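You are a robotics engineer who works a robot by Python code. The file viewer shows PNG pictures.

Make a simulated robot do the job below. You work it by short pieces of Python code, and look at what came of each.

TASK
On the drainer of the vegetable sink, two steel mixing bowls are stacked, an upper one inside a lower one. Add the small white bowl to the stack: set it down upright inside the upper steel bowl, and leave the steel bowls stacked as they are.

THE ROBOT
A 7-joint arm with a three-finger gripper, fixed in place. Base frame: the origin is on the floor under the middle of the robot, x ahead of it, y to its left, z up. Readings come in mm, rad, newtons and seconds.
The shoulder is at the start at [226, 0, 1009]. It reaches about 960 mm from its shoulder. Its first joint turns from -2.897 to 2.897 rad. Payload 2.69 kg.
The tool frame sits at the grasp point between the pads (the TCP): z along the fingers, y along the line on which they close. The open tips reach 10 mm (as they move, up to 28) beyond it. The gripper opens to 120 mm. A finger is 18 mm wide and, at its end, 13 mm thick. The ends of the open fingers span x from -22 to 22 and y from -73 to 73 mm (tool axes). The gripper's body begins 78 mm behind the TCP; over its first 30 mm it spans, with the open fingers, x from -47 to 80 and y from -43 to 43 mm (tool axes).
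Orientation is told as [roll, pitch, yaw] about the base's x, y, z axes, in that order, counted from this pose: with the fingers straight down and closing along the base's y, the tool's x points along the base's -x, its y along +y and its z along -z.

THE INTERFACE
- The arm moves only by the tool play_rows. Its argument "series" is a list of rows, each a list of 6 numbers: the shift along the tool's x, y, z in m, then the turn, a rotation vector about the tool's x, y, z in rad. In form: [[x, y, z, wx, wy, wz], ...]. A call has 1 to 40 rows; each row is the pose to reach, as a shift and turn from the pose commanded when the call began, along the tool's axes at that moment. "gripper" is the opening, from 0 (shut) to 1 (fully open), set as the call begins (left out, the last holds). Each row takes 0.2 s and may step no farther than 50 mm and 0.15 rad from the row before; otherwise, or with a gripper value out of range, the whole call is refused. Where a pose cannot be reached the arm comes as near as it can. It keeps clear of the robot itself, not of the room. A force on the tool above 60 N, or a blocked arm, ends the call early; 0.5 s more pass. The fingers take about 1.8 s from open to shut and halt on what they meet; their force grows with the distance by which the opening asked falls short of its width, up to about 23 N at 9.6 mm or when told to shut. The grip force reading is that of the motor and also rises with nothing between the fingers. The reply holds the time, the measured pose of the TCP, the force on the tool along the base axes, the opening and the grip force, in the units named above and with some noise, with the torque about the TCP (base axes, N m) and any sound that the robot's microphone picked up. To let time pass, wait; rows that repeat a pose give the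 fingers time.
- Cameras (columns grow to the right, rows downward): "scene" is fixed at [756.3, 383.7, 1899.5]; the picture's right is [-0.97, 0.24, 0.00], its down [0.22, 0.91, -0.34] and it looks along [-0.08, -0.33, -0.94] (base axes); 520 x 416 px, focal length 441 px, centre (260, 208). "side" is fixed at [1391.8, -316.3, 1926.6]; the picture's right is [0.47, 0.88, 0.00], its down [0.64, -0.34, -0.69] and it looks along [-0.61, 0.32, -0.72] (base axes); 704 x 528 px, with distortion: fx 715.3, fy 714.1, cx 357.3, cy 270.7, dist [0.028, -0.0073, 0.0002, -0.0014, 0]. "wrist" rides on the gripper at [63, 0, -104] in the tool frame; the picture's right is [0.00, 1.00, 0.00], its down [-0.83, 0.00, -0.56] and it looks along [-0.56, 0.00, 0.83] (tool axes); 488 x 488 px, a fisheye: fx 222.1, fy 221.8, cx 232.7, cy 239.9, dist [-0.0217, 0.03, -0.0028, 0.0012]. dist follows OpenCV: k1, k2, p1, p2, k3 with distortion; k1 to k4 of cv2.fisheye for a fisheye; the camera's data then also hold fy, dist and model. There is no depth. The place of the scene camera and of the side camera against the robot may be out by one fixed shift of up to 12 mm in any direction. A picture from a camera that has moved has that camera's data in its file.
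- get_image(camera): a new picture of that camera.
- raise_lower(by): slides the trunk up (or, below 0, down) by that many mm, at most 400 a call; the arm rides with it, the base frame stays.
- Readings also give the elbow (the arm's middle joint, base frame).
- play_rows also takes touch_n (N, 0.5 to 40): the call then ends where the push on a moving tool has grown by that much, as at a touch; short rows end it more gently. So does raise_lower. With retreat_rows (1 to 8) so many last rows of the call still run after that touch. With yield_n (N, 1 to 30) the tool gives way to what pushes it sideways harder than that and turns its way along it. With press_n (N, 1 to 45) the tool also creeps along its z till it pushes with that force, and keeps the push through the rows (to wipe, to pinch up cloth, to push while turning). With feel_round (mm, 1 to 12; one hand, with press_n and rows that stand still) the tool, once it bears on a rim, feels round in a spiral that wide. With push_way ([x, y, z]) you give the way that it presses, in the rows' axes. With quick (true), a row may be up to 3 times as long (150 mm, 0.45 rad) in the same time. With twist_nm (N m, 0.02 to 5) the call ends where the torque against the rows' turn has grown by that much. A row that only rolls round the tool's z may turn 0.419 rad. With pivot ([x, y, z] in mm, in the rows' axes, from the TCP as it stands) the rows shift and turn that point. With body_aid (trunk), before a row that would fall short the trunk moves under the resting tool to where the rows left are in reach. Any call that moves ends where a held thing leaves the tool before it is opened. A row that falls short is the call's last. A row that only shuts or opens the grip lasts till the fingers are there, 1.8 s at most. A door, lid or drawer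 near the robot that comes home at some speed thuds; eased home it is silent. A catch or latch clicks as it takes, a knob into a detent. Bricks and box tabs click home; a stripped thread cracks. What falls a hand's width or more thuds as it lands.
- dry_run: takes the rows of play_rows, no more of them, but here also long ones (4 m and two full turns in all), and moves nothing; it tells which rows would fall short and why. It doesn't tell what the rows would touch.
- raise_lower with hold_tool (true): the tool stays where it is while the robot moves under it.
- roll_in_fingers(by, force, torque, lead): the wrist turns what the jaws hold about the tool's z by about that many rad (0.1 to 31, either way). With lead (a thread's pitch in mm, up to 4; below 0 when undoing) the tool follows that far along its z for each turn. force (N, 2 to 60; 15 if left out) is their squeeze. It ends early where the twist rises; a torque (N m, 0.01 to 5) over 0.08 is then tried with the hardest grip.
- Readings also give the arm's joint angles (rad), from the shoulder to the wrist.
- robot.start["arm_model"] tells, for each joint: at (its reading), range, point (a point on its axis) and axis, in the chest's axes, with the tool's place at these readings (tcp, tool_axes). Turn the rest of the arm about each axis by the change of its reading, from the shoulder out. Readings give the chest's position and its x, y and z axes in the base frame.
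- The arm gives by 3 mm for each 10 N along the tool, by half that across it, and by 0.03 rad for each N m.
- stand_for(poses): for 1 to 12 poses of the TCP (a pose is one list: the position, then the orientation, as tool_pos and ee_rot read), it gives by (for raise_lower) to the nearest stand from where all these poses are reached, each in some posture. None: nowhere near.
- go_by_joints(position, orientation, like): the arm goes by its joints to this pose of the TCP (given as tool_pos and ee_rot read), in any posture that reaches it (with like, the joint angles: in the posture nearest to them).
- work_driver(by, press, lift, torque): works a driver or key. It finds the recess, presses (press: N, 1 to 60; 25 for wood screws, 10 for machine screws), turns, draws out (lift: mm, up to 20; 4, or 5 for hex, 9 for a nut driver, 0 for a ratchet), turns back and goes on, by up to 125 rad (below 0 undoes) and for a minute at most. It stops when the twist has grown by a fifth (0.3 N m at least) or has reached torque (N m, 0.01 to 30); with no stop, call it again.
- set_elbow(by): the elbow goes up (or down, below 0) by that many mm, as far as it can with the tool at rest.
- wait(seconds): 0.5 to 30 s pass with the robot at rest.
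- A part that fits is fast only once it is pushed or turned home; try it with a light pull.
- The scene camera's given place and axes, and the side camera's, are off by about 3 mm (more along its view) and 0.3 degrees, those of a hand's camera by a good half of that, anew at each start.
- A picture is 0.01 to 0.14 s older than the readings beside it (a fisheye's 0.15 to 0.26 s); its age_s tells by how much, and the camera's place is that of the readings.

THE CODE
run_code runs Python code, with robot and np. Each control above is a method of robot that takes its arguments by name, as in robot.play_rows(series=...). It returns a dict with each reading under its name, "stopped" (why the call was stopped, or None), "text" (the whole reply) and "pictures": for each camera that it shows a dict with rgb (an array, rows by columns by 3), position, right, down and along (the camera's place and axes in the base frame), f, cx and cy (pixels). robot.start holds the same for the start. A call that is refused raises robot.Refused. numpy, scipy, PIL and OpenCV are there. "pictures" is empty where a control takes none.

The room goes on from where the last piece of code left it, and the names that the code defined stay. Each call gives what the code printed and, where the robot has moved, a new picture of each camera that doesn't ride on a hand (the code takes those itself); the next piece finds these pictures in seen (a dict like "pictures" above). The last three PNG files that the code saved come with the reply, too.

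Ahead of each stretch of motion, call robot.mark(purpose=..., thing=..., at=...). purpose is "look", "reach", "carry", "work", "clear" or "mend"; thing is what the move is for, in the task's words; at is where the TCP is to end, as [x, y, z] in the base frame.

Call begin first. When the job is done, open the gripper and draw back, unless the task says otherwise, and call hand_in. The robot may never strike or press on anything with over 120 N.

Request:
begin()

```text
The code runs in /workdir/runs/start0.
clock: 0.0
tool_pos: [457.6, -194.8, 1162.5]
ee_rot: [-0.002, 0.002, 0.004]
force: [-0.4, -0.3, 0.2]
wrist_torque: [-0.01, -0.02, 0.0]
grip_width: 120.0
grip_force: 0.0
joint angles: [-0.503, 2.133, 0.806, 1.834, 0.74, 2.011, 1.379]
elbow: [490.7, 117.2, 1220.7]
trunk travel left (down, up): [-586.0, 28.0]
chest position: [127.1, 0.3, 1008.8]
chest axes: [[1.0, 0.0, 0.0], [0.0, 1.0, 0.0], [0.0, 0.0, 1.0]]
at 0 s; pictures: scene, side
```

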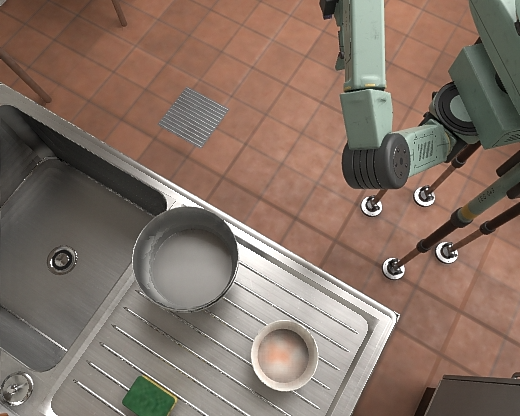

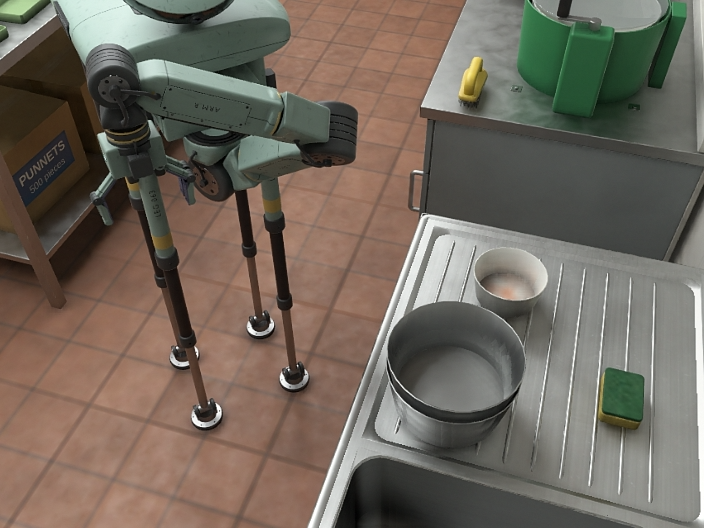

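```python
from PIL import Image
import cv2
S=robot.start
print(S.keys())
print(S['text'])
print(S['arm_model'])
for k,p in S['pictures'].items():
    print(k,{a:(b if a!='rgb' else b.shape) for a,b in p.items()})
P={c:robot.get_image(camera=c)['pictures'][c] for c in ['scene','side','wrist']}
print({a:(b if a!='rgb' else b.shape) for a,b in P['wrist'].items()})
def crop(p,box,s,name):
    im=Image.fromarray(p['rgb'] if isinstance(p,dict) else p).crop(box)
    im=im.resize((im.width*s,im.height*s),Image.BICUBIC); im.save(name)
crop(P['scene'],(110,185,350,415),4,'a.png')
crop(P['side'],(370,230,590,460),4,'b.png')
crop(P['wrist'],(0,0,488,488),2,'c.png')
```

```text
dict_keys(['stopped', 'text', 'clock', 'tool_pos', 'ee_rot', 'force', 'wrist_torque', 'grip_width', 'grip_force', 'joint angles', 'elbow', 'trunk travel left (down, up)', 'chest position', 'chest axes', 'pictures', 'arm_model'])
clock: 0.0
tool_pos: [457.6, -194.8, 1162.5]
ee_rot: [-0.002, 0.002, 0.004]
force: [-0.4, -0.3, 0.2]
wrist_torque: [-0.01, -0.02, 0.0]
grip_width: 120.0
grip_force: 0.0
joint angles: [-0.503, 2.133, 0.806, 1.834, 0.74, 2.011, 1.379]
elbow: [490.7, 117.2, 1220.7]
trunk travel left (down, up): [-586.0, 28.0]
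chest position: [127.1, 0.3, 1008.8]
chest axes: [[1.0, 0.0, 0.0], [0.0, 1.0, 0.0], [0.0, 0.0, 1.0]]
{'at': [-0.50318, 2.13367, 0.80634, 1.83417, 0.7395, 2.00992, 1.37916], 'range': [[-2.86234, 2.86234], [-1.15192, 2.16421], [-2.56563, 2.56563], [0.03491, 2.56563], [-2.86234, 2.86234], [-2.00713, 2.00713], [-3.00197, 3.00197]], 'point': [[100.0, 0.0, 100.0], [100.0, 0.0, 0.0], [180.0, 44.0, 57.6], [367.6, 118.2, 212.8], [373.5, 22.3, 285.4], [332.1, -195.2, 389.8], [332.0, -195.3, 319.8]], 'axis': [[0.0, 0.0, -1.0], [0.4823, -0.876, 0.0], [0.7409, 0.4079, 0.5336], [0.6712, -0.4207, -0.6104], [-0.1693, -0.8886, 0.4263], [0.9822, -0.1876, -0.0011], [-0.0013, -0.001, -1.0]], 'slides': [False, False, False, False, False, False, False], 'tcp': [331.8, -195.4, 154.4], 'tool_axes': [[-1.0, -0.003, 0.0013], [-0.003, 1.0, -0.001], [-0.0013, -0.001, -1.0]]}
scene {'position': array([ 756.3,  383.7, 1899.5]), 'right': array([-0.9714,  0.2375,  0.    ]), 'down': array([ 0.2235,  0.914 , -0.3386]), 'along': array([-0.0804, -0.329 , -0.9409]), 'f': 441.1, 'cx': 260.0, 'cy': 208.0, 'age_s': 0.109, 'rgb': (416, 520, 3)}
wrist {'position': array([ 394.1, -195.6, 1269.3]), 'right': array([-6.4e-03,  1.0e+00,  2.0e-04]), 'down': array([0.8325, 0.0053, 0.5539]), 'along': array([ 0.5539,  0.0038, -0.8326]), 'f': 222.1, 'cx': 232.7, 'cy': 239.9, 'fy': 221.8, 'dist': array([-0.0217,  0.03  , -0.0028,  0.0012]), 'model': 'fisheye', 'age_s': 0.166, 'rgb': (488, 488, 3)}
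side {'position': array([1391.8, -316.3, 1926.6]), 'right': array([0.4662, 0.8847, 0.    ]), 'down': array([ 0.6374, -0.3359, -0.6935]), 'along': array([-0.6135,  0.3233, -0.7204]), 'f': 715.3, 'cx': 357.3, 'cy': 270.7, 'fy': 714.1, 'dist': array([ 0.028 , -0.0073,  0.0002, -0.0014,  0.    ]), 'model': 'radial', 'age_s': 0.096, 'rgb': (528, 704, 3)}
{'position': array([ 394.1, -195.6, 1269.3]), 'right': array([-6.4e-03,  1.0e+00,  2.0e-04]), 'down': array([0.8325, 0.0053, 0.5539]), 'along': array([ 0.5539,  0.0038, -0.8326]), 'f': 222.1, 'cx': 232.7, 'cy': 239.9, 'fy': 221.8, 'dist': array([-0.0217,  0.03  , -0.0028,  0.0012]), 'model': 'fisheye', 'age_s': 0.166, 'rgb': (488, 488, 3)}
at 0 s; pictures: a.png, b.png, c.png
```

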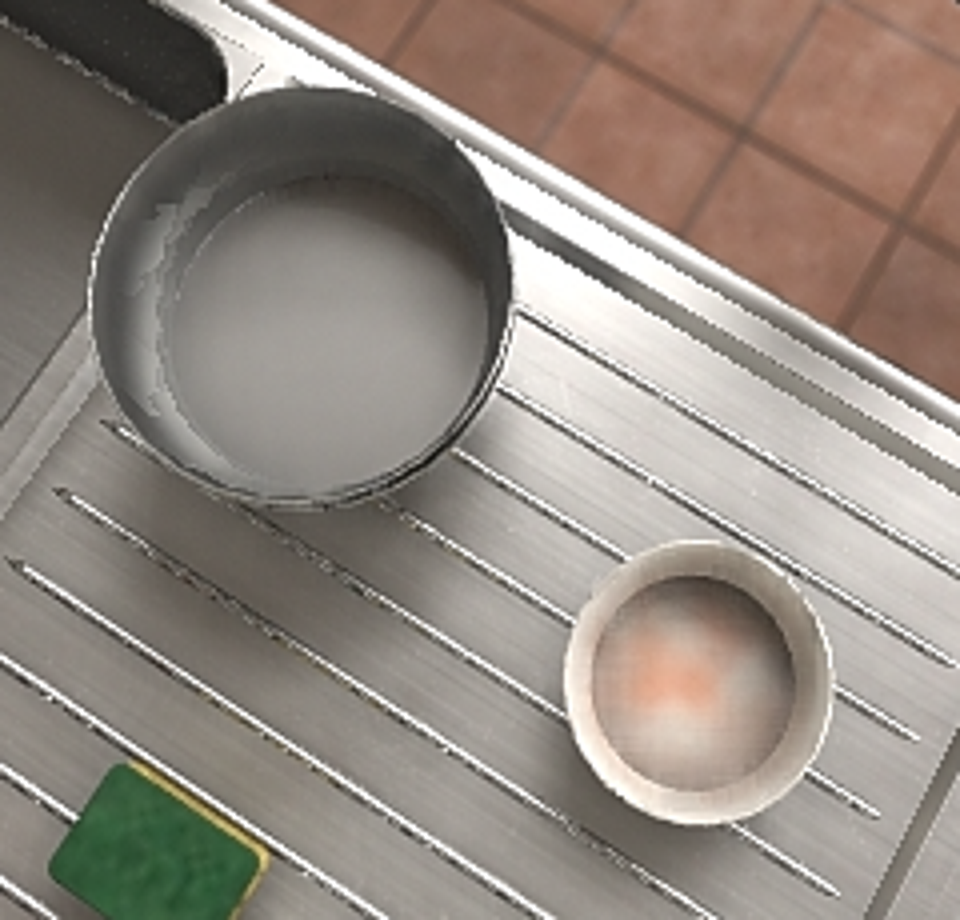

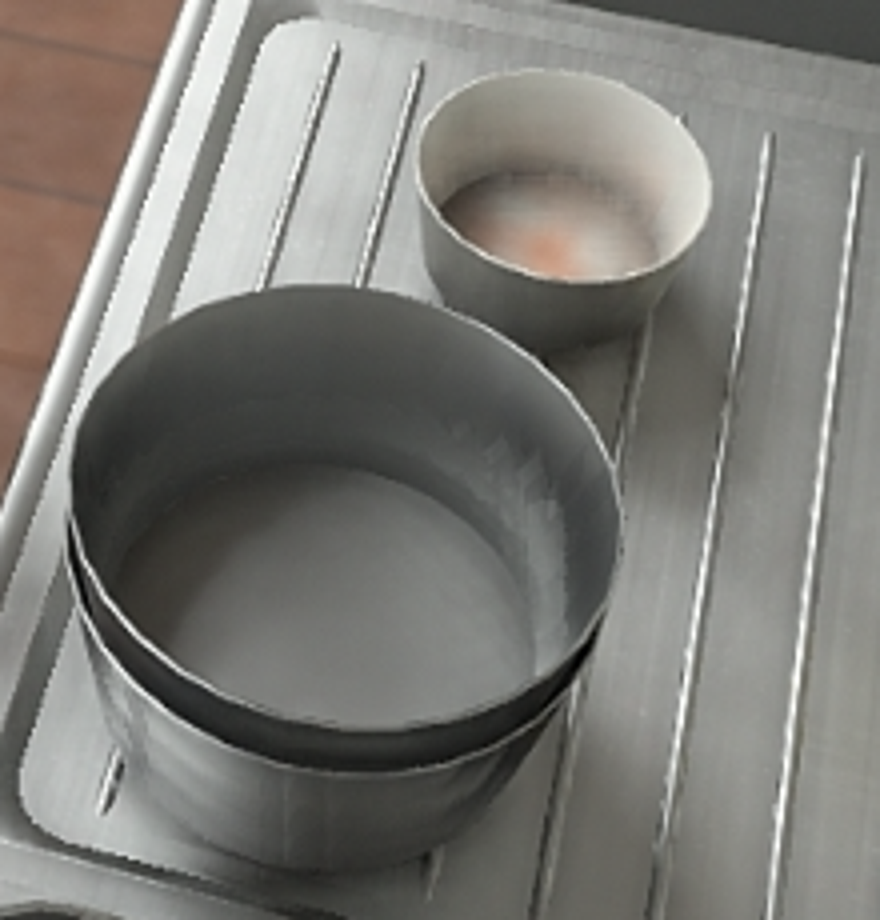

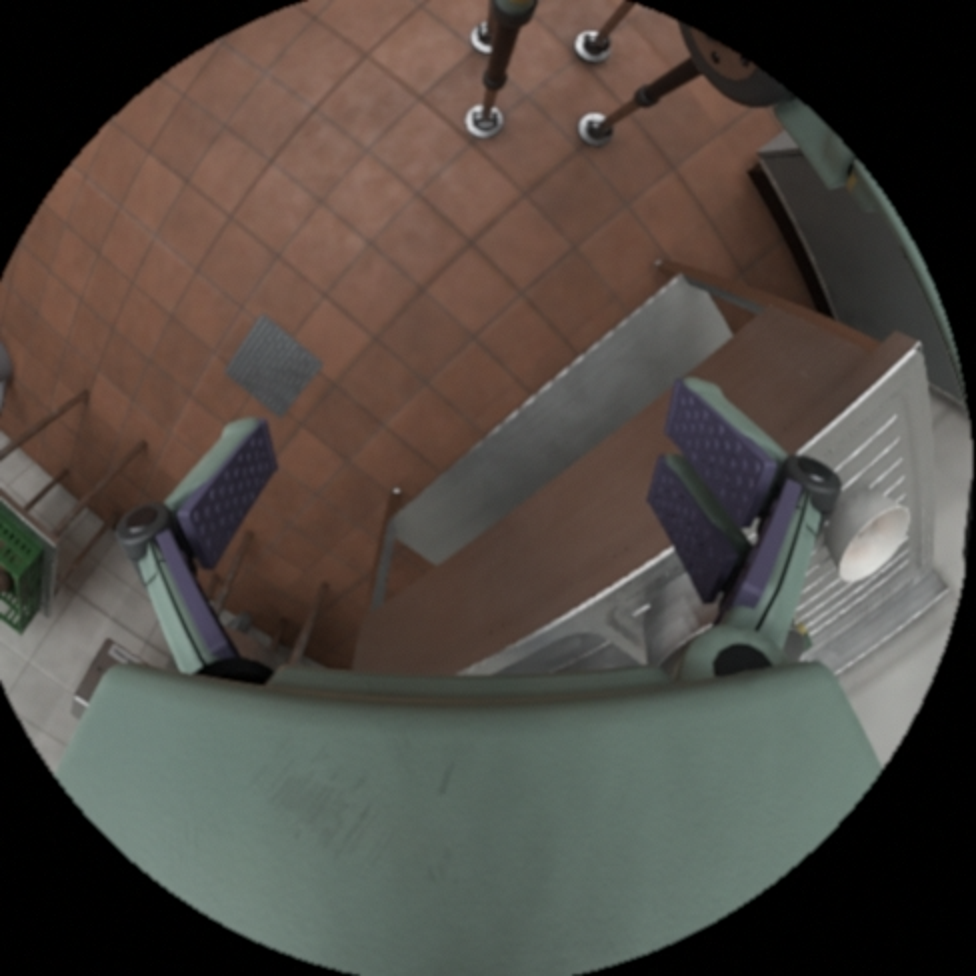

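```python
from scipy.optimize import least_squares
from scipy.spatial.transform import Rotation as Rot
def proj(p,X):
    X=np.atleast_2d(X).astype(float)-p['position']
    c=np.stack([X@p['right'],X@p['down'],X@p['along']],1)
    fx=p['f'];fy=p.get('fy',fx)
    if p.get('model')=='fisheye':
        r=np.hypot(c[:,0],c[:,1]);th=np.arctan2(r,c[:,2]);k=p['dist']
        td=th*(1+k[0]*th**2+k[1]*th**4+k[2]*th**6+k[3]*th**8)
        return np.stack([fx*td*c[:,0]/r+p['cx'],fy*td*c[:,1]/r+p['cy']],1)
    K=np.array([[fx,0,p['cx']],[0,fy,p['cy']],[0,0,1.]])
    d=np.array(p.get('dist',np.zeros(5)),float)
    return cv2.projectPoints(c,np.zeros(3),np.zeros(3),K,d)[0][:,0]
def ray(p,uv):
    uv=np.atleast_2d(uv).astype(float)
    fx=p['f'];fy=p.get('fy',fx)
    K=np.array([[fx,0,p['cx']],[0,fy,p['cy']],[0,0,1.]])
    if p.get('model')=='fisheye':
        x=(uv[:,0]-p['cx'])/fx;y=(uv[:,1]-p['cy'])/fy;td=np.hypot(x,y);k=p['dist']
        T=np.linspace(0,1.7,3000);th=np.interp(td,T*(1+k[0]*T**2+k[1]*T**4+k[2]*T**6+k[3]*T**8),T)
        c=np.stack([np.sin(th)*x/td,np.sin(th)*y/td,np.cos(th)],1)
    else:
        n=cv2.undistortPoints(uv[:,None],K,np.array(p.get('dist',np.zeros(5)),float))[:,0]
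        c=np.c_[n,np.ones(len(n))]
    d=c@np.stack([p['right'],p['down'],p['along']])
    return d/np.linalg.norm(d,axis=1)[:,None]
def onz(p,uv,z):
    d=ray(p,uv);return p['position']+d*((z-p['position'][2])/d[:,2])[:,None]
def tri(obs):
    A=np.zeros((3,3));b=np.zeros(3)
    for p,uv in obs:
        d=ray(p,uv)[0];M=np.eye(3)-np.outer(d,d);A+=M;b+=M@p['position']
    X=np.linalg.solve(A,b)
    return X,[np.round(proj(p,X)[0]-np.ravel(uv),1) for p,uv in obs]
ua=lambda L:(np.array(L,float)+.5)/4-.5+[110,185]
ub=lambda L:(np.array(L,float)+.5)/4-.5+[370,230]
wa=ua([(566,680),(700,541),(832,680),(700,824),(600,589),(790,580),(795,780),(605,783)])
wb=ub([(417,160),(550,70),(711,190),(580,282),(470,243),(660,103),(460,89),(680,255)])
sa=ua([(91,300),(310,87),(514,285),(290,499),(150,155),(455,140),(440,440),(145,440)])
sb=ub([(70,475),(320,284),(622,530),(370,731),(150,335),(530,355),(150,645),(550,675)])
def fitc(obs,x0):
    def f(x):
        return np.concatenate([np.linalg.norm(onz(p,uv,x[2])[:,:2]-x[:2],axis=1)-x[3] for p,uv in obs])
    r=least_squares(f,x0);return r.x,np.round(r.fun,1)
W=fitc([(P['scene'],wa),(P['side'],wb)],[700,400,950,70]);print(W)
ST=fitc([(P['scene'],sa),(P['side'],sb)],[850,150,1000,100]);print(ST)
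# rib ends
print(tri([(P['scene'],ua([(917,739)])),(P['side'],ub([(420,63)]))]))
print(tri([(P['scene'],ua([(104,424)])),(P['side'],ub([(430,900)]))]))
for uv in [(917,739),(878,815),(838,893),(955,665),(104,424),(55,490),(8,562)]:
    print(uv,onz(P['scene'],ua([uv]),850))
for uv in [(337,45),(420,63),(683,115),(768,133),(862,151),(430,900),(104,813)]:
    print(uv,onz(P['side'],ub([uv]),850))
# inner bottoms
print(fitc([(P['scene'],ua([(594,680),(690,576),(795,685),(695,792),(622,608),(765,606)])),(P['side'],ub([(442,205),(480,178),(540,166),(600,178),(650,215),(662,250)]))],[700,400,900,50]))
print(fitc([(P['scene'],ua([(172,330),(330,177),(487,320),(230,210),(440,222),(210,445)])),(P['side'],ub([(120,565),(200,485),(310,461),(420,490),(500,560),(532,640)]))],[850,150,900,80]))
```

```text
(array([702.79967052, 372.62262577, 955.16343555,  68.33434984]), array([-0.9,  0.2, -0.6, -0.4, -1.4,  0.3, -1.3,  0. ,  0.2, -0. , -0.5,
        1.4, -0.6,  1.4,  0.9,  1.3]))
(array([ 853.94873206,  141.84660653, 1024.24892452,  107.98365453]), array([-1.7, -1. , -0.1, -1.4,  0. ,  0.4, -1.3, -1.4, -0.4,  1.2,  0.5,
        2.1,  0.4,  1.2, -0.5,  2. ]))
(array([576.72578942, 413.07226488, 891.30997277]), [array([ 5.1, -9.6]), array([10.8,  2.9])])
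(array([977.86677319, 142.86309738, 889.81379064]), [array([ 5.6, -7.9]), array([13.1,  3.5])])
(917, 739) [[586.4388767  430.86582029 850.        ]]
(878, 815) [[618.97251283 463.40465221 850.        ]]
(838, 893) [[651.44667315 495.901293   850.        ]]
(955, 665) [[553.87894485 398.31870289 850.        ]]
(104, 424) [[1002.2532651   148.83004117  850.        ]]
(55, 490) [[1035.65726988  180.23102505  850.        ]]
(8, 562) [[1067.54375914  214.49114158  850.        ]]
(337, 45) [[493.11364352 394.92755798 850.        ]]
(420, 63) [[525.89019726 426.86748058 850.        ]]
(683, 115) [[623.95554801 527.67889989 850.        ]]
(768, 133) [[655.5611914  558.86697801 850.        ]]
(862, 151) [[688.94161212 593.7946253  850.        ]]
(430, 900) [[946.45829574 144.92522894 850.        ]]
(104, 813) [[847.18328126  44.98942241 850.        ]]
(array([702.77231297, 373.24549144, 902.47590239,  54.72290141]), array([-1.1,  0.9, -0.6, -0.5, -0.1,  1.3,  0.4, -1.9, -0.9,  0.9,  1.7,
       -0.2]))
(array([854.33920515, 142.21806962, 930.40149168,  87.82668642]), array([-1.2, -1.2,  0.9,  1.6, -2.6,  1.8,  1.3,  0.6,  0.8, -0.1, -1.2,
       -0.8]))
at 0 s; pictures: none, as the robot has not moved
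```

```python
print(tri([(P['scene'],ua([(955,665)])),(P['side'],ub([(420,63)]))]))
print(tri([(P['scene'],ua([(838,893)])),(P['side'],ub([(683,115)]))]))
print(tri([(P['scene'],[(399,314)]),(P['side'],[(423,213.5)]),(P['wrist'],[(459,173)])]))
print(tri([(P['scene'],[(399,314)]),(P['side'],[(423,213.5)])]))
def circ(x,n=72):
    t=np.linspace(0,2*np.pi,n);return np.c_[x[0]+x[3]*np.cos(t),x[1]+x[3]*np.sin(t),np.full(n,x[2])]
def over(p,box,s,sets,name):
    im=Image.fromarray(p['rgb']).crop(box)
    im=np.array(im.resize((im.width*s,im.height*s),Image.BICUBIC))
    for X,col in sets:
        for u in proj(p,X):
            q=(u-box[:2]+.5)*s-.5
            cv2.circle(im,(int(round(q[0])),int(round(q[1]))),1,col,-1)
    Image.fromarray(im).save(name)
sets=[(circ(W[0]),(255,0,0)),(circ(ST[0]),(0,255,0)),(circ([702.8,373,897,57]),(0,0,255)),(circ([854,142,897,90]),(255,255,0)),(circ([854,142,1000,108]),(255,0,255))]
over(P['scene'],(110,185,350,415),4,sets,'a.png')
over(P['side'],(370,230,590,460),4,sets,'b.png')
over(P['wrist'],(290,210,488,370),5,sets,'c.png')
```

```text
(array([561.69259927, 397.17891714, 893.6744906 ]), [array([ 0.2, -0.4]), array([0.4, 0.1])])
(array([656.39706567, 491.3071652 , 895.986528  ]), [array([-0.1,  0.2]), array([-0.2, -0.1])])
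(array([435.41331607, 349.04869416, 907.35193518]), [array([-1.1, -0.3]), array([ 0.8, -1.5]), array([-0.7, -0.7])])
(array([430.98604878, 350.13675769, 899.45662546]), [array([-0.1,  0.1]), array([-0.1, -0.1])])
at 0 s; pictures: a.png, b.png, c.png
```

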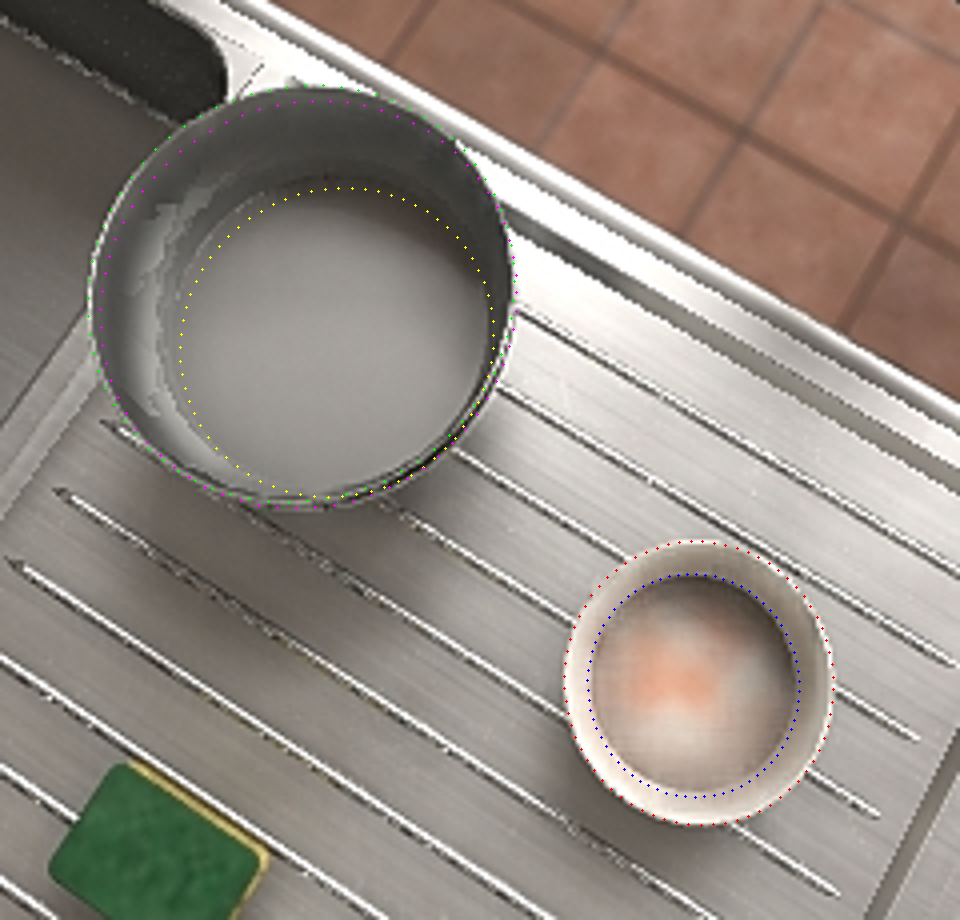

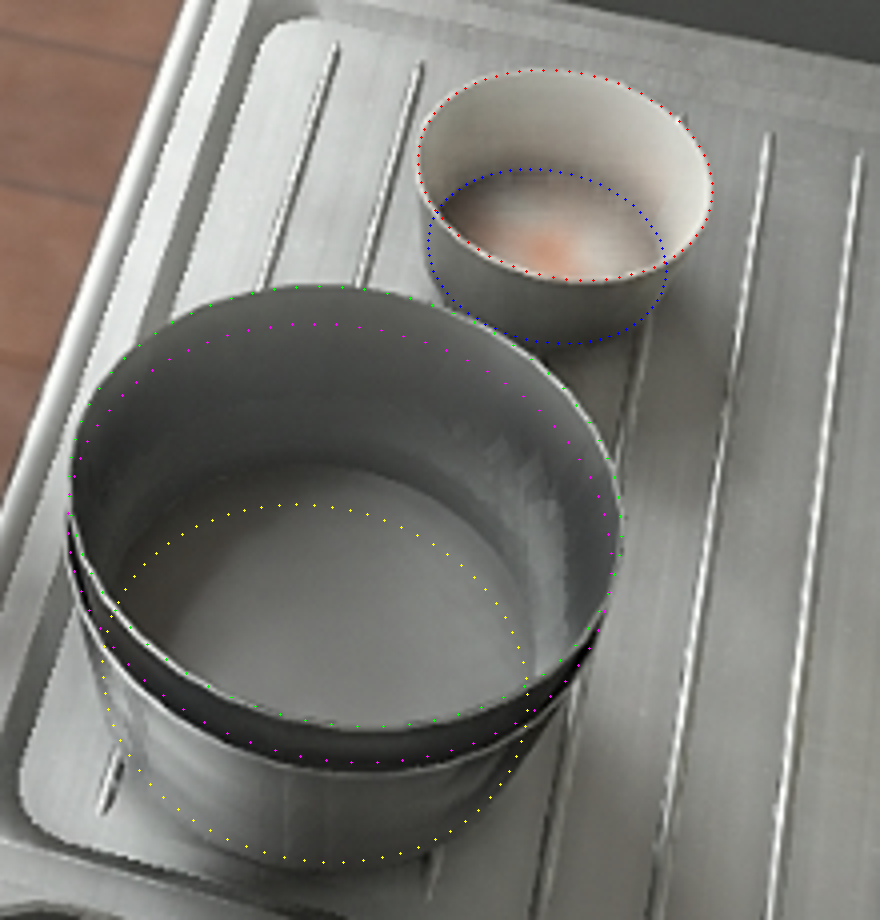

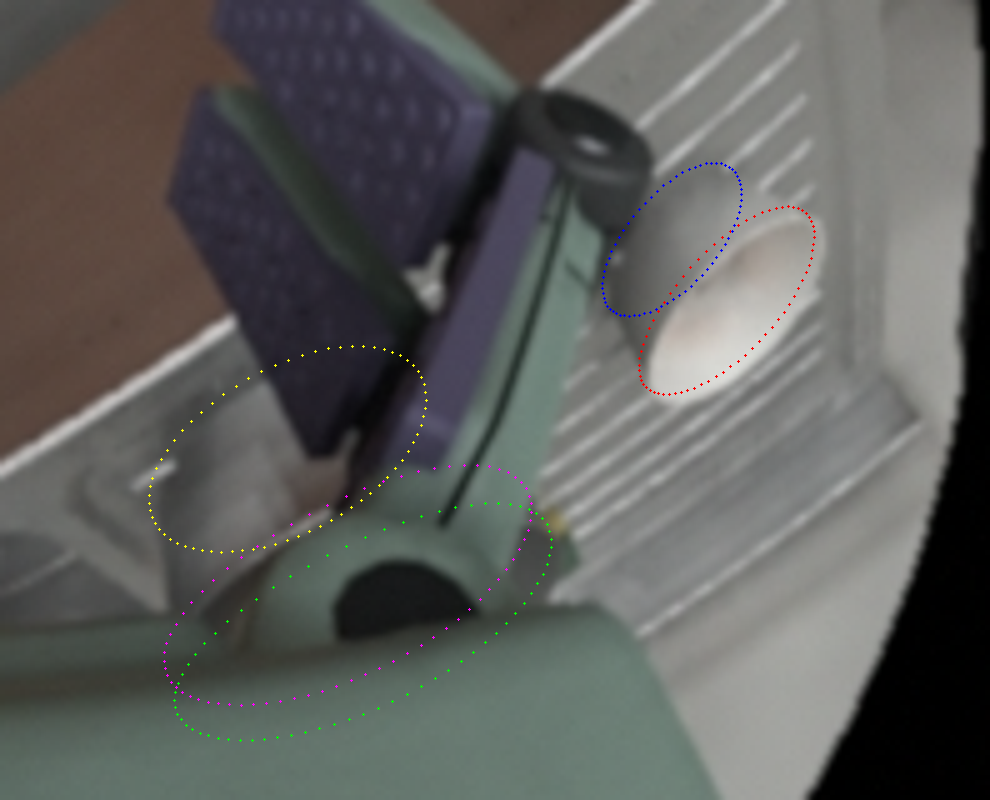

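```python
from scipy.spatial.transform import Slerp
R0=np.diag([-1.,1,-1])
def Rof(e): return Rot.from_euler('xyz',e).as_matrix()@R0
def eof(R): return Rot.from_matrix(R@R0).as_euler('xyz')
def gripR(alpha,tilt):
    u=np.array([np.cos(alpha),np.sin(alpha),0])   # from the grip point toward the bowl's middle
    z=np.sin(tilt)*u+np.array([0,0,-np.cos(tilt)])
    y=-np.cos(tilt)*u+np.array([0,0,-np.sin(tilt)])
    return np.stack([np.cross(y,z),y,z],1),u
def rows(p0,Rs,poses):
    return [list(map(float,np.r_[Rs.T@(p-p0)/1000,Rot.from_matrix(Rs.T@R).as_rotvec()])) for p,R in poses]
def line(p0,Ra,p1,Rb,n,ease=True):
    sl=Slerp([0,1],Rot.from_matrix([Ra,Rb]));out=[]
    for i in range(1,n+1):
        t=i/n;s=t*t*(3-2*t) if ease else t
        out.append((p0+(p1-p0)*s,sl(s).as_matrix()))
    return out
Rg,u=gripR(np.radians(30),np.radians(11))
cw=np.array([702.8,372.8,955.])
pg=cw-65.5*u+[0,0,-9]
pre=pg-75*Rg[:,2]
cs=np.array([854,142,930.])
pp=cs+8*u-65.5*u+[0,0,51]
print(pg,pre,pp,eof(Rg))
print(robot.stand_for(poses=[list(map(float,np.r_[p,eof(Rg)])) for p in [pre,pg,pg+[0,0,160],pp+[0,0,130],pp]])['text'])
p0=np.array(S['tool_pos']);Rs=Rof(S['ee_rot'])
path=line(p0,Rs,pre,Rg,22)
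r1=rows(p0,Rs,path)
print(np.linalg.norm(np.diff(np.array(r1)[:,3:],axis=0),axis=1).max(),np.linalg.norm(np.diff(np.array(r1)[:,:3],axis=0),axis=1).max())
d=robot.dry_run(series=r1+rows(p0,Rs,[(pg,Rg),(pg+[0,0,160],Rg),(pp+[0,0,130],Rg),(pp,Rg)]));print(d)
```

```text
[646.07533605 340.05       946.        ] [ 633.68192826  332.89466267 1019.62203876] [804.20353928 113.25       981.        ] [-1.91986218e-01  2.22044605e-16  2.09439510e+00]
by: 0.0
0.14250255926537295 0.039052507190667884
{'stopped': None, 'text': 'every row is in reach', 'every row is in reach': '', 'pictures': {}}
at 0 s; pictures: scene, side
```

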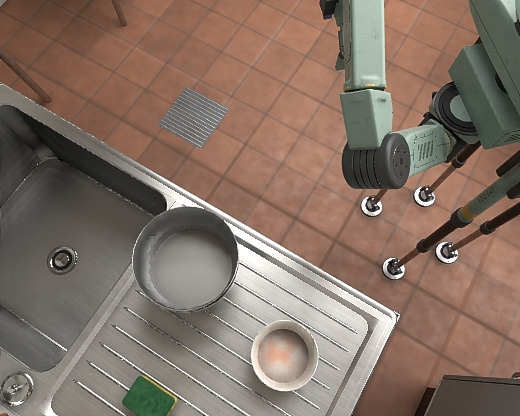

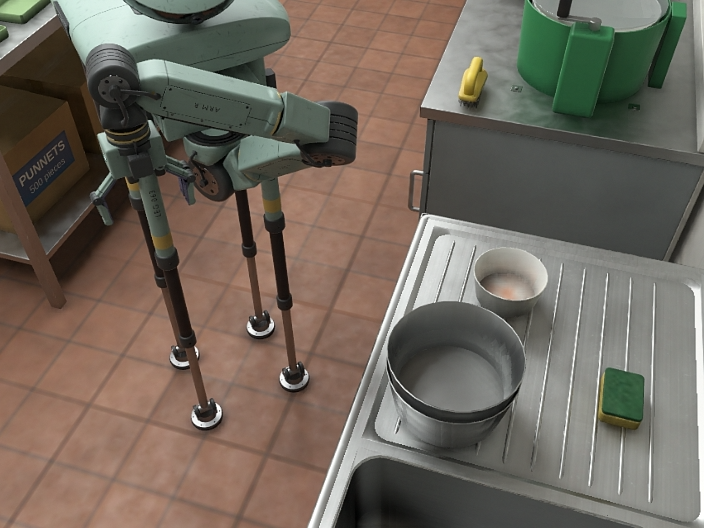

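```python
robot.mark(purpose="reach",thing="small white bowl",at=list(map(float,pg)))
r=robot.play_rows(series=r1,gripper=0.36);print(r['text'])
Q={c:robot.get_image(camera=c)['pictures'][c] for c in ['scene','side','wrist']}
over(Q['wrist'],(0,0,488,488),2,sets[:3],'c.png')
crop(Q['side'],(370,110,610,350),4,'b.png')
```

```text
clock: 4.8
tool_pos: [633.8, 332.1, 1020.8]
ee_rot: [-0.188, 0.0, 2.093]
force: [-0.1, 0.5, -0.2]
wrist_torque: [0.03, -0.01, -0.01]
grip_width: 43.4
grip_force: 0.0
joint angles: [-1.583, 1.89, 1.225, 1.649, 1.33, 1.724, 0.897]
elbow: [254.4, 337.5, 1134.2]
joints allow a turn about the tool's z of: [2.094, -0.873]
trunk travel left (down, up): [-586.0, 28.0]
chest position: [127.1, 0.3, 1008.5]
chest axes: [[1.0, 0.0, 0.0001], [0.0, 1.0, 0.0], [-0.0001, 0.0, 1.0]]
at 5 s; pictures: scene, side, c.png, b.png
```

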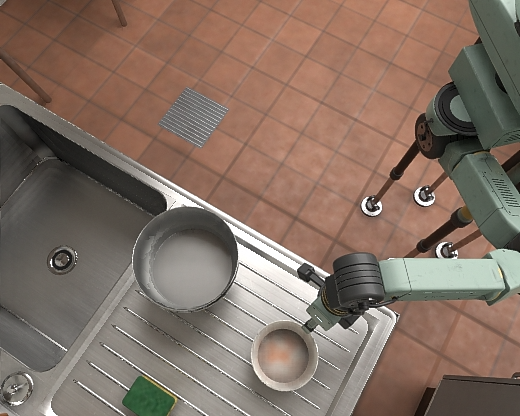

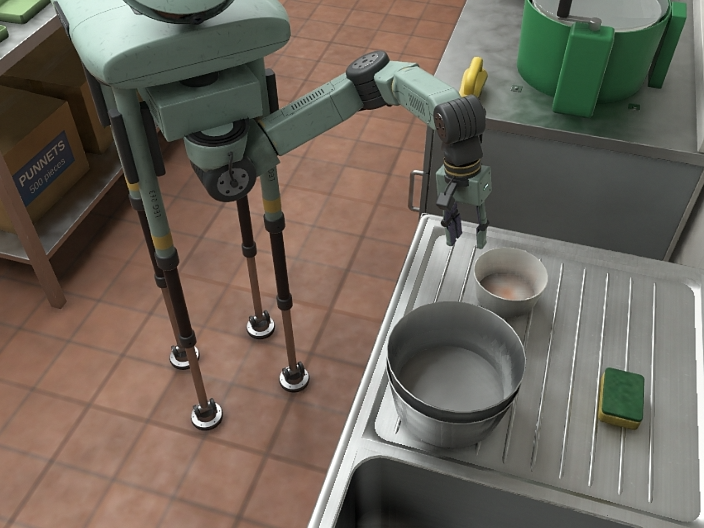

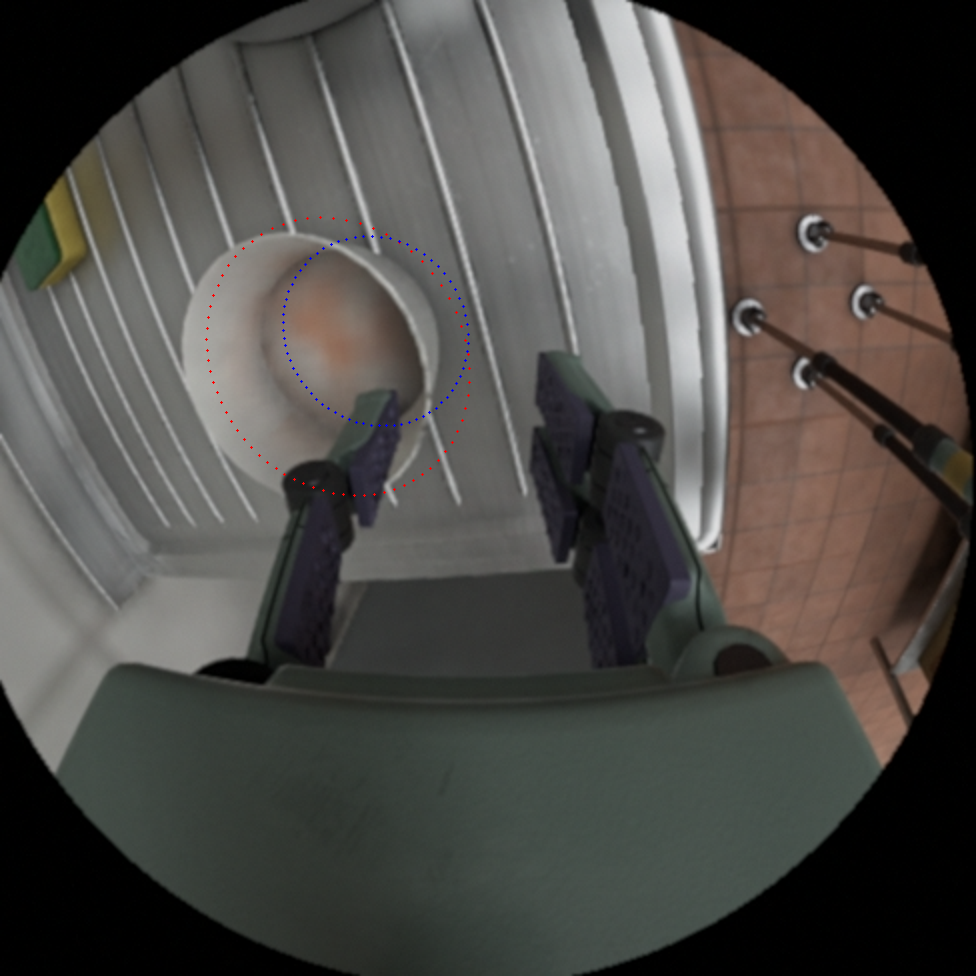

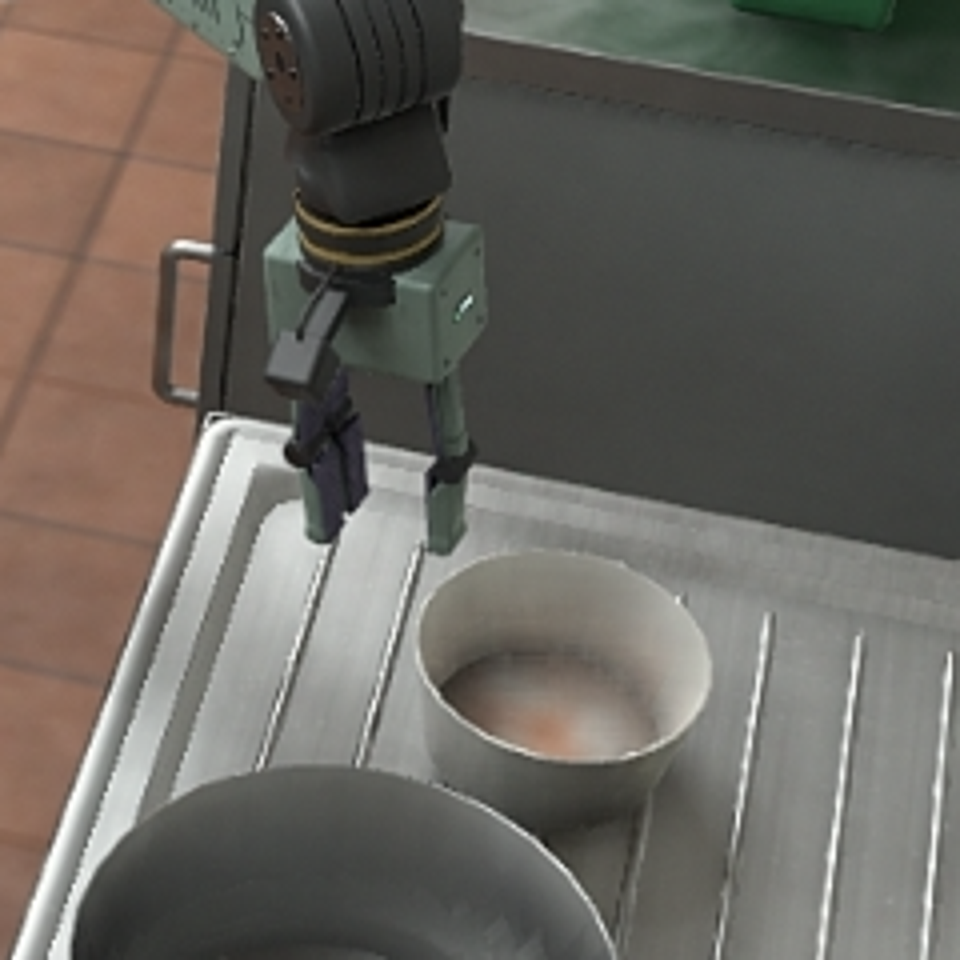

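```python
crop(Q['wrist'],(80,105,240,265),6,'a.png')
uc=lambda L:(np.array(L,float)+.5)/2-.5
ww=uc([(184,340),(200,283),(240,243),(290,233),(340,246),(390,285),(420,335),(431,390),(420,445),(395,478),(270,488),(225,450),(195,398)])
w0=(np.array([(650,385),(668,400),(720,385),(790,325),(822,260),(812,218),(770,228),(700,280),(660,335)],float)+.5)/5-.5+[290,210]
print(fitc([(Q['wrist'],ww)],W[0]))
print(fitc([(Q['wrist'],ww),(P['wrist'],w0)],W[0]))
for R_ in [66,67,68,69]:
    f=lambda x:np.linalg.norm(onz(Q['wrist'],ww,x[2])[:,:2]-x[:2],axis=1)-R_
    q=least_squares(f,W[0][:3]);print(R_,q.x,np.round(q.fun,1))
for z in [885,890,895,900]:
    print(z,onz(Q['wrist'],uc([(527,496),(460,505),(396,506),(257,521),(222,524),(712,550)]),z).round(1).tolist())
```

```text
(array([6.48800214e+02, 2.68400383e+02, 1.12349946e+03, 2.25405047e-04]), array([ 0.,  0.,  0.,  0., -0., -0., -0., -0.,  0., -0.,  0., -0., -0.]))
(array([712.72329698, 387.28707915, 955.92480748,  69.20877114]), array([ 2. ,  2.6,  3.1,  2. ,  1.1,  0.2, -0.4, -1.1, -1.7, -2.4,  0.1,
       -0.4, -0.1, -2.3, -3.9, -4.7,  1.6,  2.4,  3.7, -1.6, -0.3,  0.2]))
66 [711.56850409 380.51146948 964.01415343] [ 0.1  0.1  0.7  0.1 -0.2 -0.2 -0.1 -0.   0.  -0.3  1.2 -0.3 -1.1]
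67 [712.51954203 382.21012811 961.59770121] [ 0.1  0.1  0.7  0.1 -0.2 -0.2 -0.1 -0.   0.  -0.3  1.2 -0.3 -1.1]
68 [713.47057997 383.90878674 959.18124899] [ 0.1  0.1  0.7  0.1 -0.2 -0.2 -0.1 -0.   0.  -0.3  1.2 -0.3 -1.1]
69 [714.42161791 385.60744537 956.76479677] [ 0.1  0.2  0.8  0.1 -0.2 -0.2 -0.1 -0.   0.  -0.3  1.2 -0.3 -1.2]
885 [[567.7, 417.0, 885.0], [599.7, 451.4, 885.0], [636.4, 481.8, 885.0], [734.4, 582.6, 885.0], [769.0, 617.3, 885.0], [430.4, 372.6, 885.0]]
890 [[569.4, 413.9, 890.0], [600.7, 447.6, 890.0], [636.7, 477.3, 890.0], [732.6, 576.0, 890.0], [766.5, 610.0, 890.0], [434.9, 370.4, 890.0]]
895 [[571.1, 410.8, 895.0], [601.8, 443.8, 895.0], [636.9, 472.8, 895.0], [730.8, 569.4, 895.0], [764.0, 602.6, 895.0], [439.5, 368.2, 895.0]]
900 [[572.8, 407.7, 900.0], [602.8, 439.9, 900.0], [637.2, 468.3, 900.0], [729.0, 562.9, 900.0], [761.5, 595.3, 900.0], [444.1, 366.0, 900.0]]
at 5 s; pictures: a.png
```

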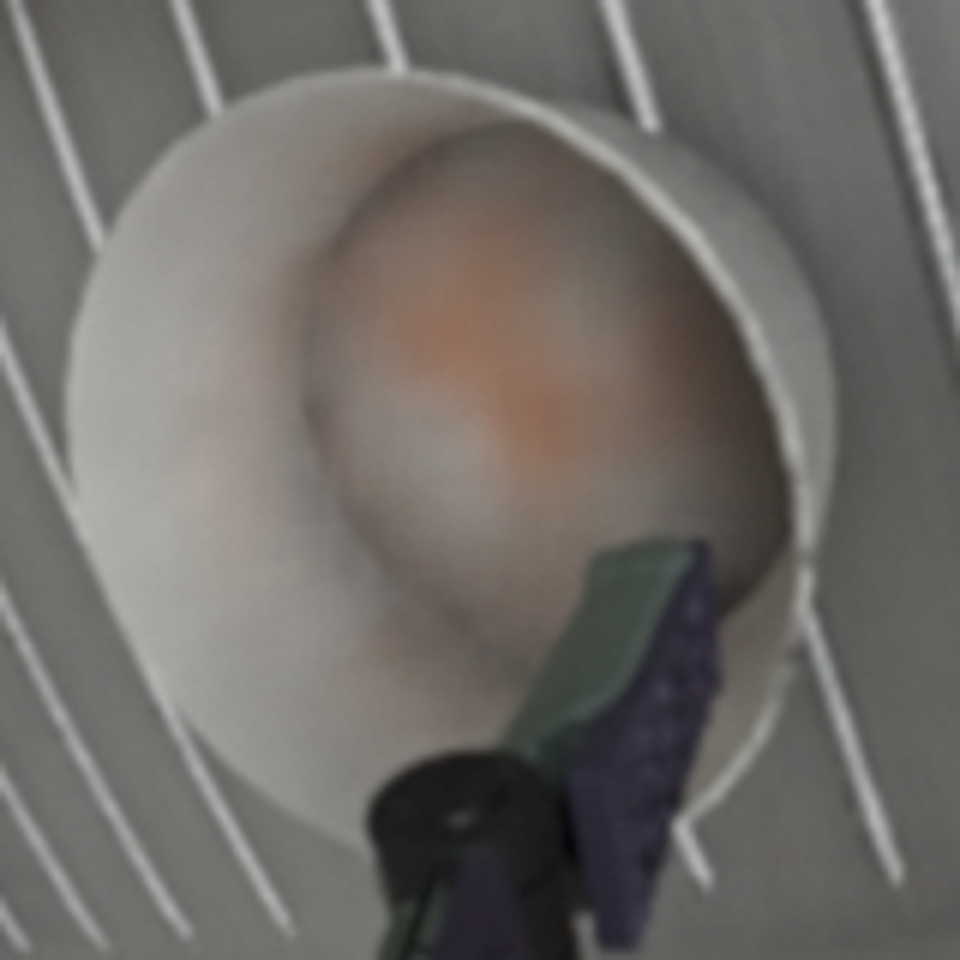

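```python
pt=np.array(r['tool_pos']);Rt=Rof(r['ee_rot'])
def fing(w,zt=27):
    L=[]
    for xs,s in [((-9,9),-1),((4,22),1),((-22,-4),1)]:
        for x in xs:
            for z in np.linspace(-15,zt,10): L.append([x,s*w/2,z])
            for y in np.linspace(0,13,5): L.append([x,s*(w/2+y),zt])
    return np.array(L)
F=pt+fing(43.4)@Rt.T
sh=np.array([10.5,11,4])
over(Q['wrist'],(130,150,360,330),4,[(F,(255,0,0))],'c.png')
over(Q['side'],(425,170,515,260),10,[(F,(255,0,0)),(F-sh,(0,255,0))],'b.png')
over(Q['scene'],(285,255,375,345),10,[(F,(255,0,0)),(F-sh,(0,255,0)),(Q['wrist']['position'],(255,0,0)),(Q['wrist']['position']-sh,(0,255,0))],'a.png')
ud=lambda L:(np.array(L,float)+.5)/6-.5+[80,105]
ob=ud([(600,110),(700,150),(780,235),(825,330),(838,410)])
ib=ud([(520,122),(420,150),(335,240),(305,360),(330,490),(400,585)])
for z in [896,899,902,905]:
    print(z,np.linalg.norm(onz(Q['wrist'],ob,z)[:,:2]-[713.5,384],axis=1).round(1),np.linalg.norm(onz(Q['wrist'],ib,z)[:,:2]-[713.5,384],axis=1).round(1))
```

```text
896 [56.9 56.7 55.4 55.3 55.7] [54.5 56.9 58.7 60.2 61.9 61.2]
899 [57.4 57.5 56.5 56.3 56.5] [54.6 56.3 57.3 58.1 59.4 58.7]
902 [57.9 58.4 57.5 57.2 57.2] [54.8 55.7 55.9 56.  56.8 56.2]
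905 [58.4 59.2 58.5 58.2 58. ] [55.  55.2 54.6 53.9 54.3 53.7]
at 5 s; pictures: c.png, b.png, a.png
```

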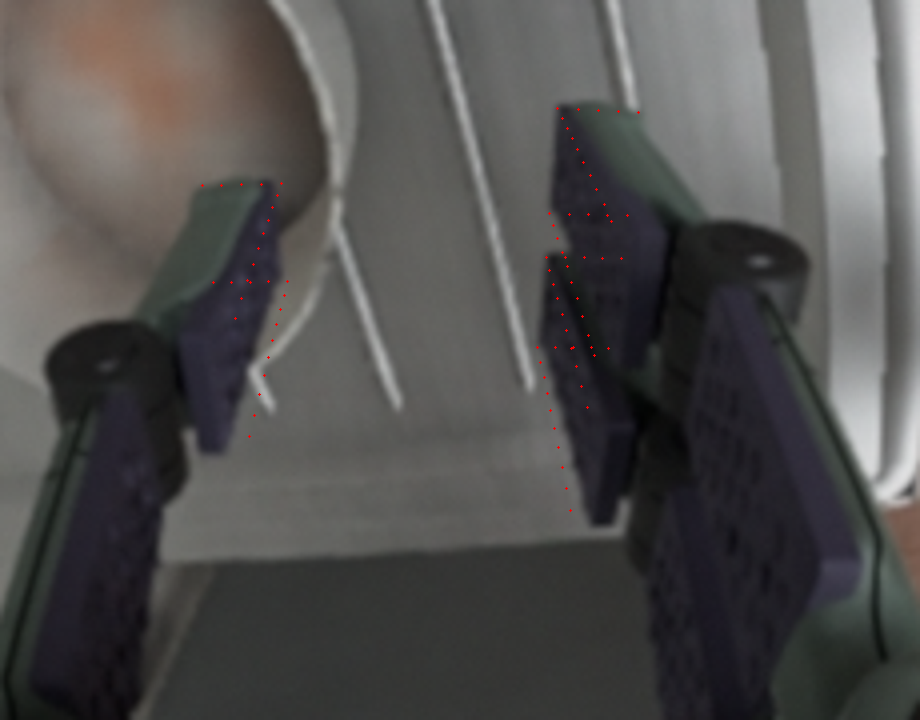

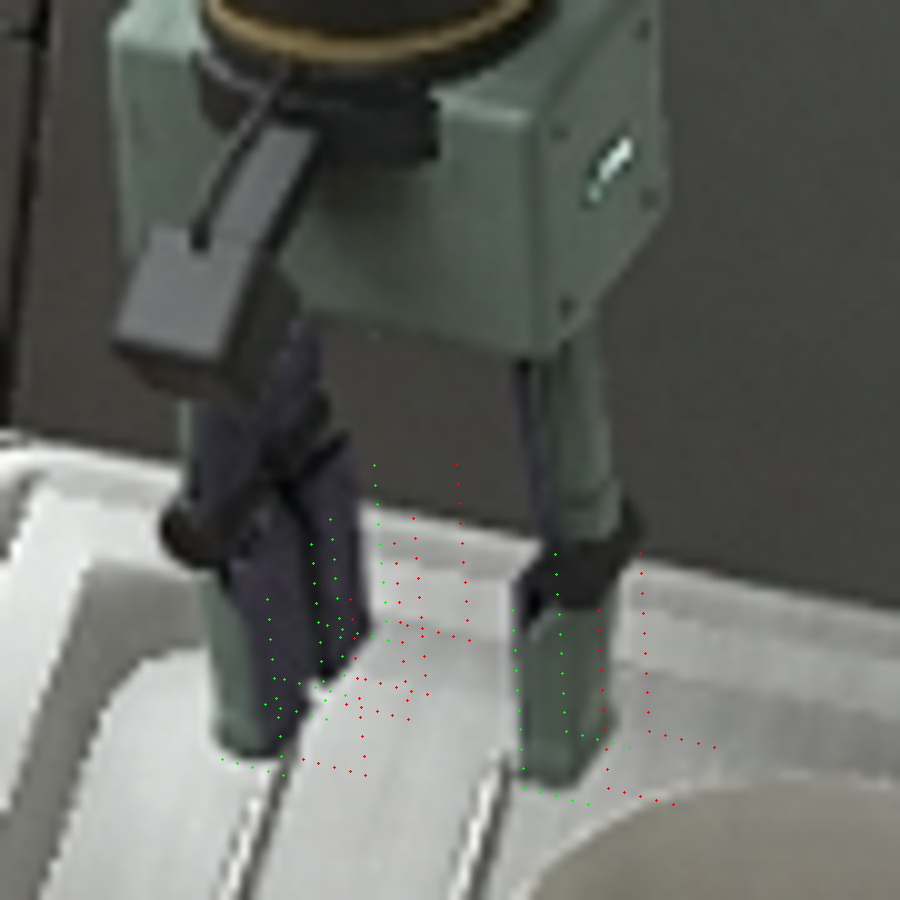

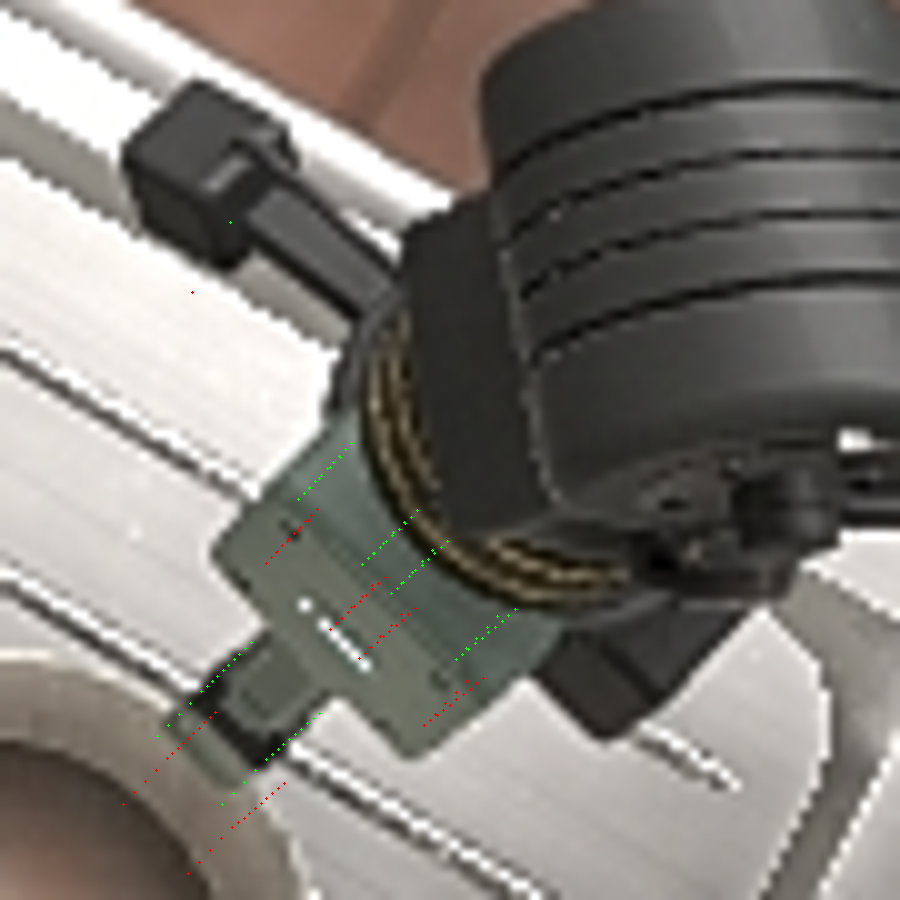

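```python
cw=np.array([713.5,384,959.])
pg=cw-65.7*u+[0,0,-10]
ss=lambda t:(lambda t:t*t*(3-2*t))(np.clip(t,0,1))
d=pg-pre;dz=(d@Rg[:,2])*Rg[:,2];dl=d-dz
n=8
path=[(pre+dz*ss(i/n)+dl*ss(i/n/0.6),Rg) for i in range(1,n+1)]
robot.mark(purpose="reach",thing="small white bowl",at=list(map(float,pg)))
r=robot.play_rows(series=rows(pre,Rg,path));print(r['text'])
Q2={c:robot.get_image(camera=c)['pictures'][c] for c in ['side','wrist']}
over(Q2['wrist'],(0,0,488,488),2,[(circ(np.r_[cw,68]),(255,0,0)),(np.array(r['tool_pos'])+np.outer(np.linspace(-10,26,10),Rg[:,2]),(0,255,0))],'c.png')
crop(Q2['side'],(370,110,610,350),4,'b.png')
```

```text
clock: 6.8
tool_pos: [658.1, 350.6, 950.4]
ee_rot: [-0.188, -0.002, 2.091]
force: [0.2, 0.8, 0.5]
wrist_torque: [0.03, 0.01, 0.02]
grip_width: 43.4
grip_force: 0.0
joint angles: [-1.55, 1.801, 1.339, 1.649, 1.435, 1.628, 0.911]
elbow: [269.2, 347.7, 1098.3]
joints allow a turn about the tool's z of: [2.094, -2.967]
trunk travel left (down, up): [-586.0, 28.0]
chest position: [127.1, 0.3, 1008.5]
chest axes: [[1.0, 0.0, 0.0], [0.0, 1.0, 0.0], [0.0, 0.0, 1.0]]
at 7 s; pictures: scene, side, c.png, b.png
```

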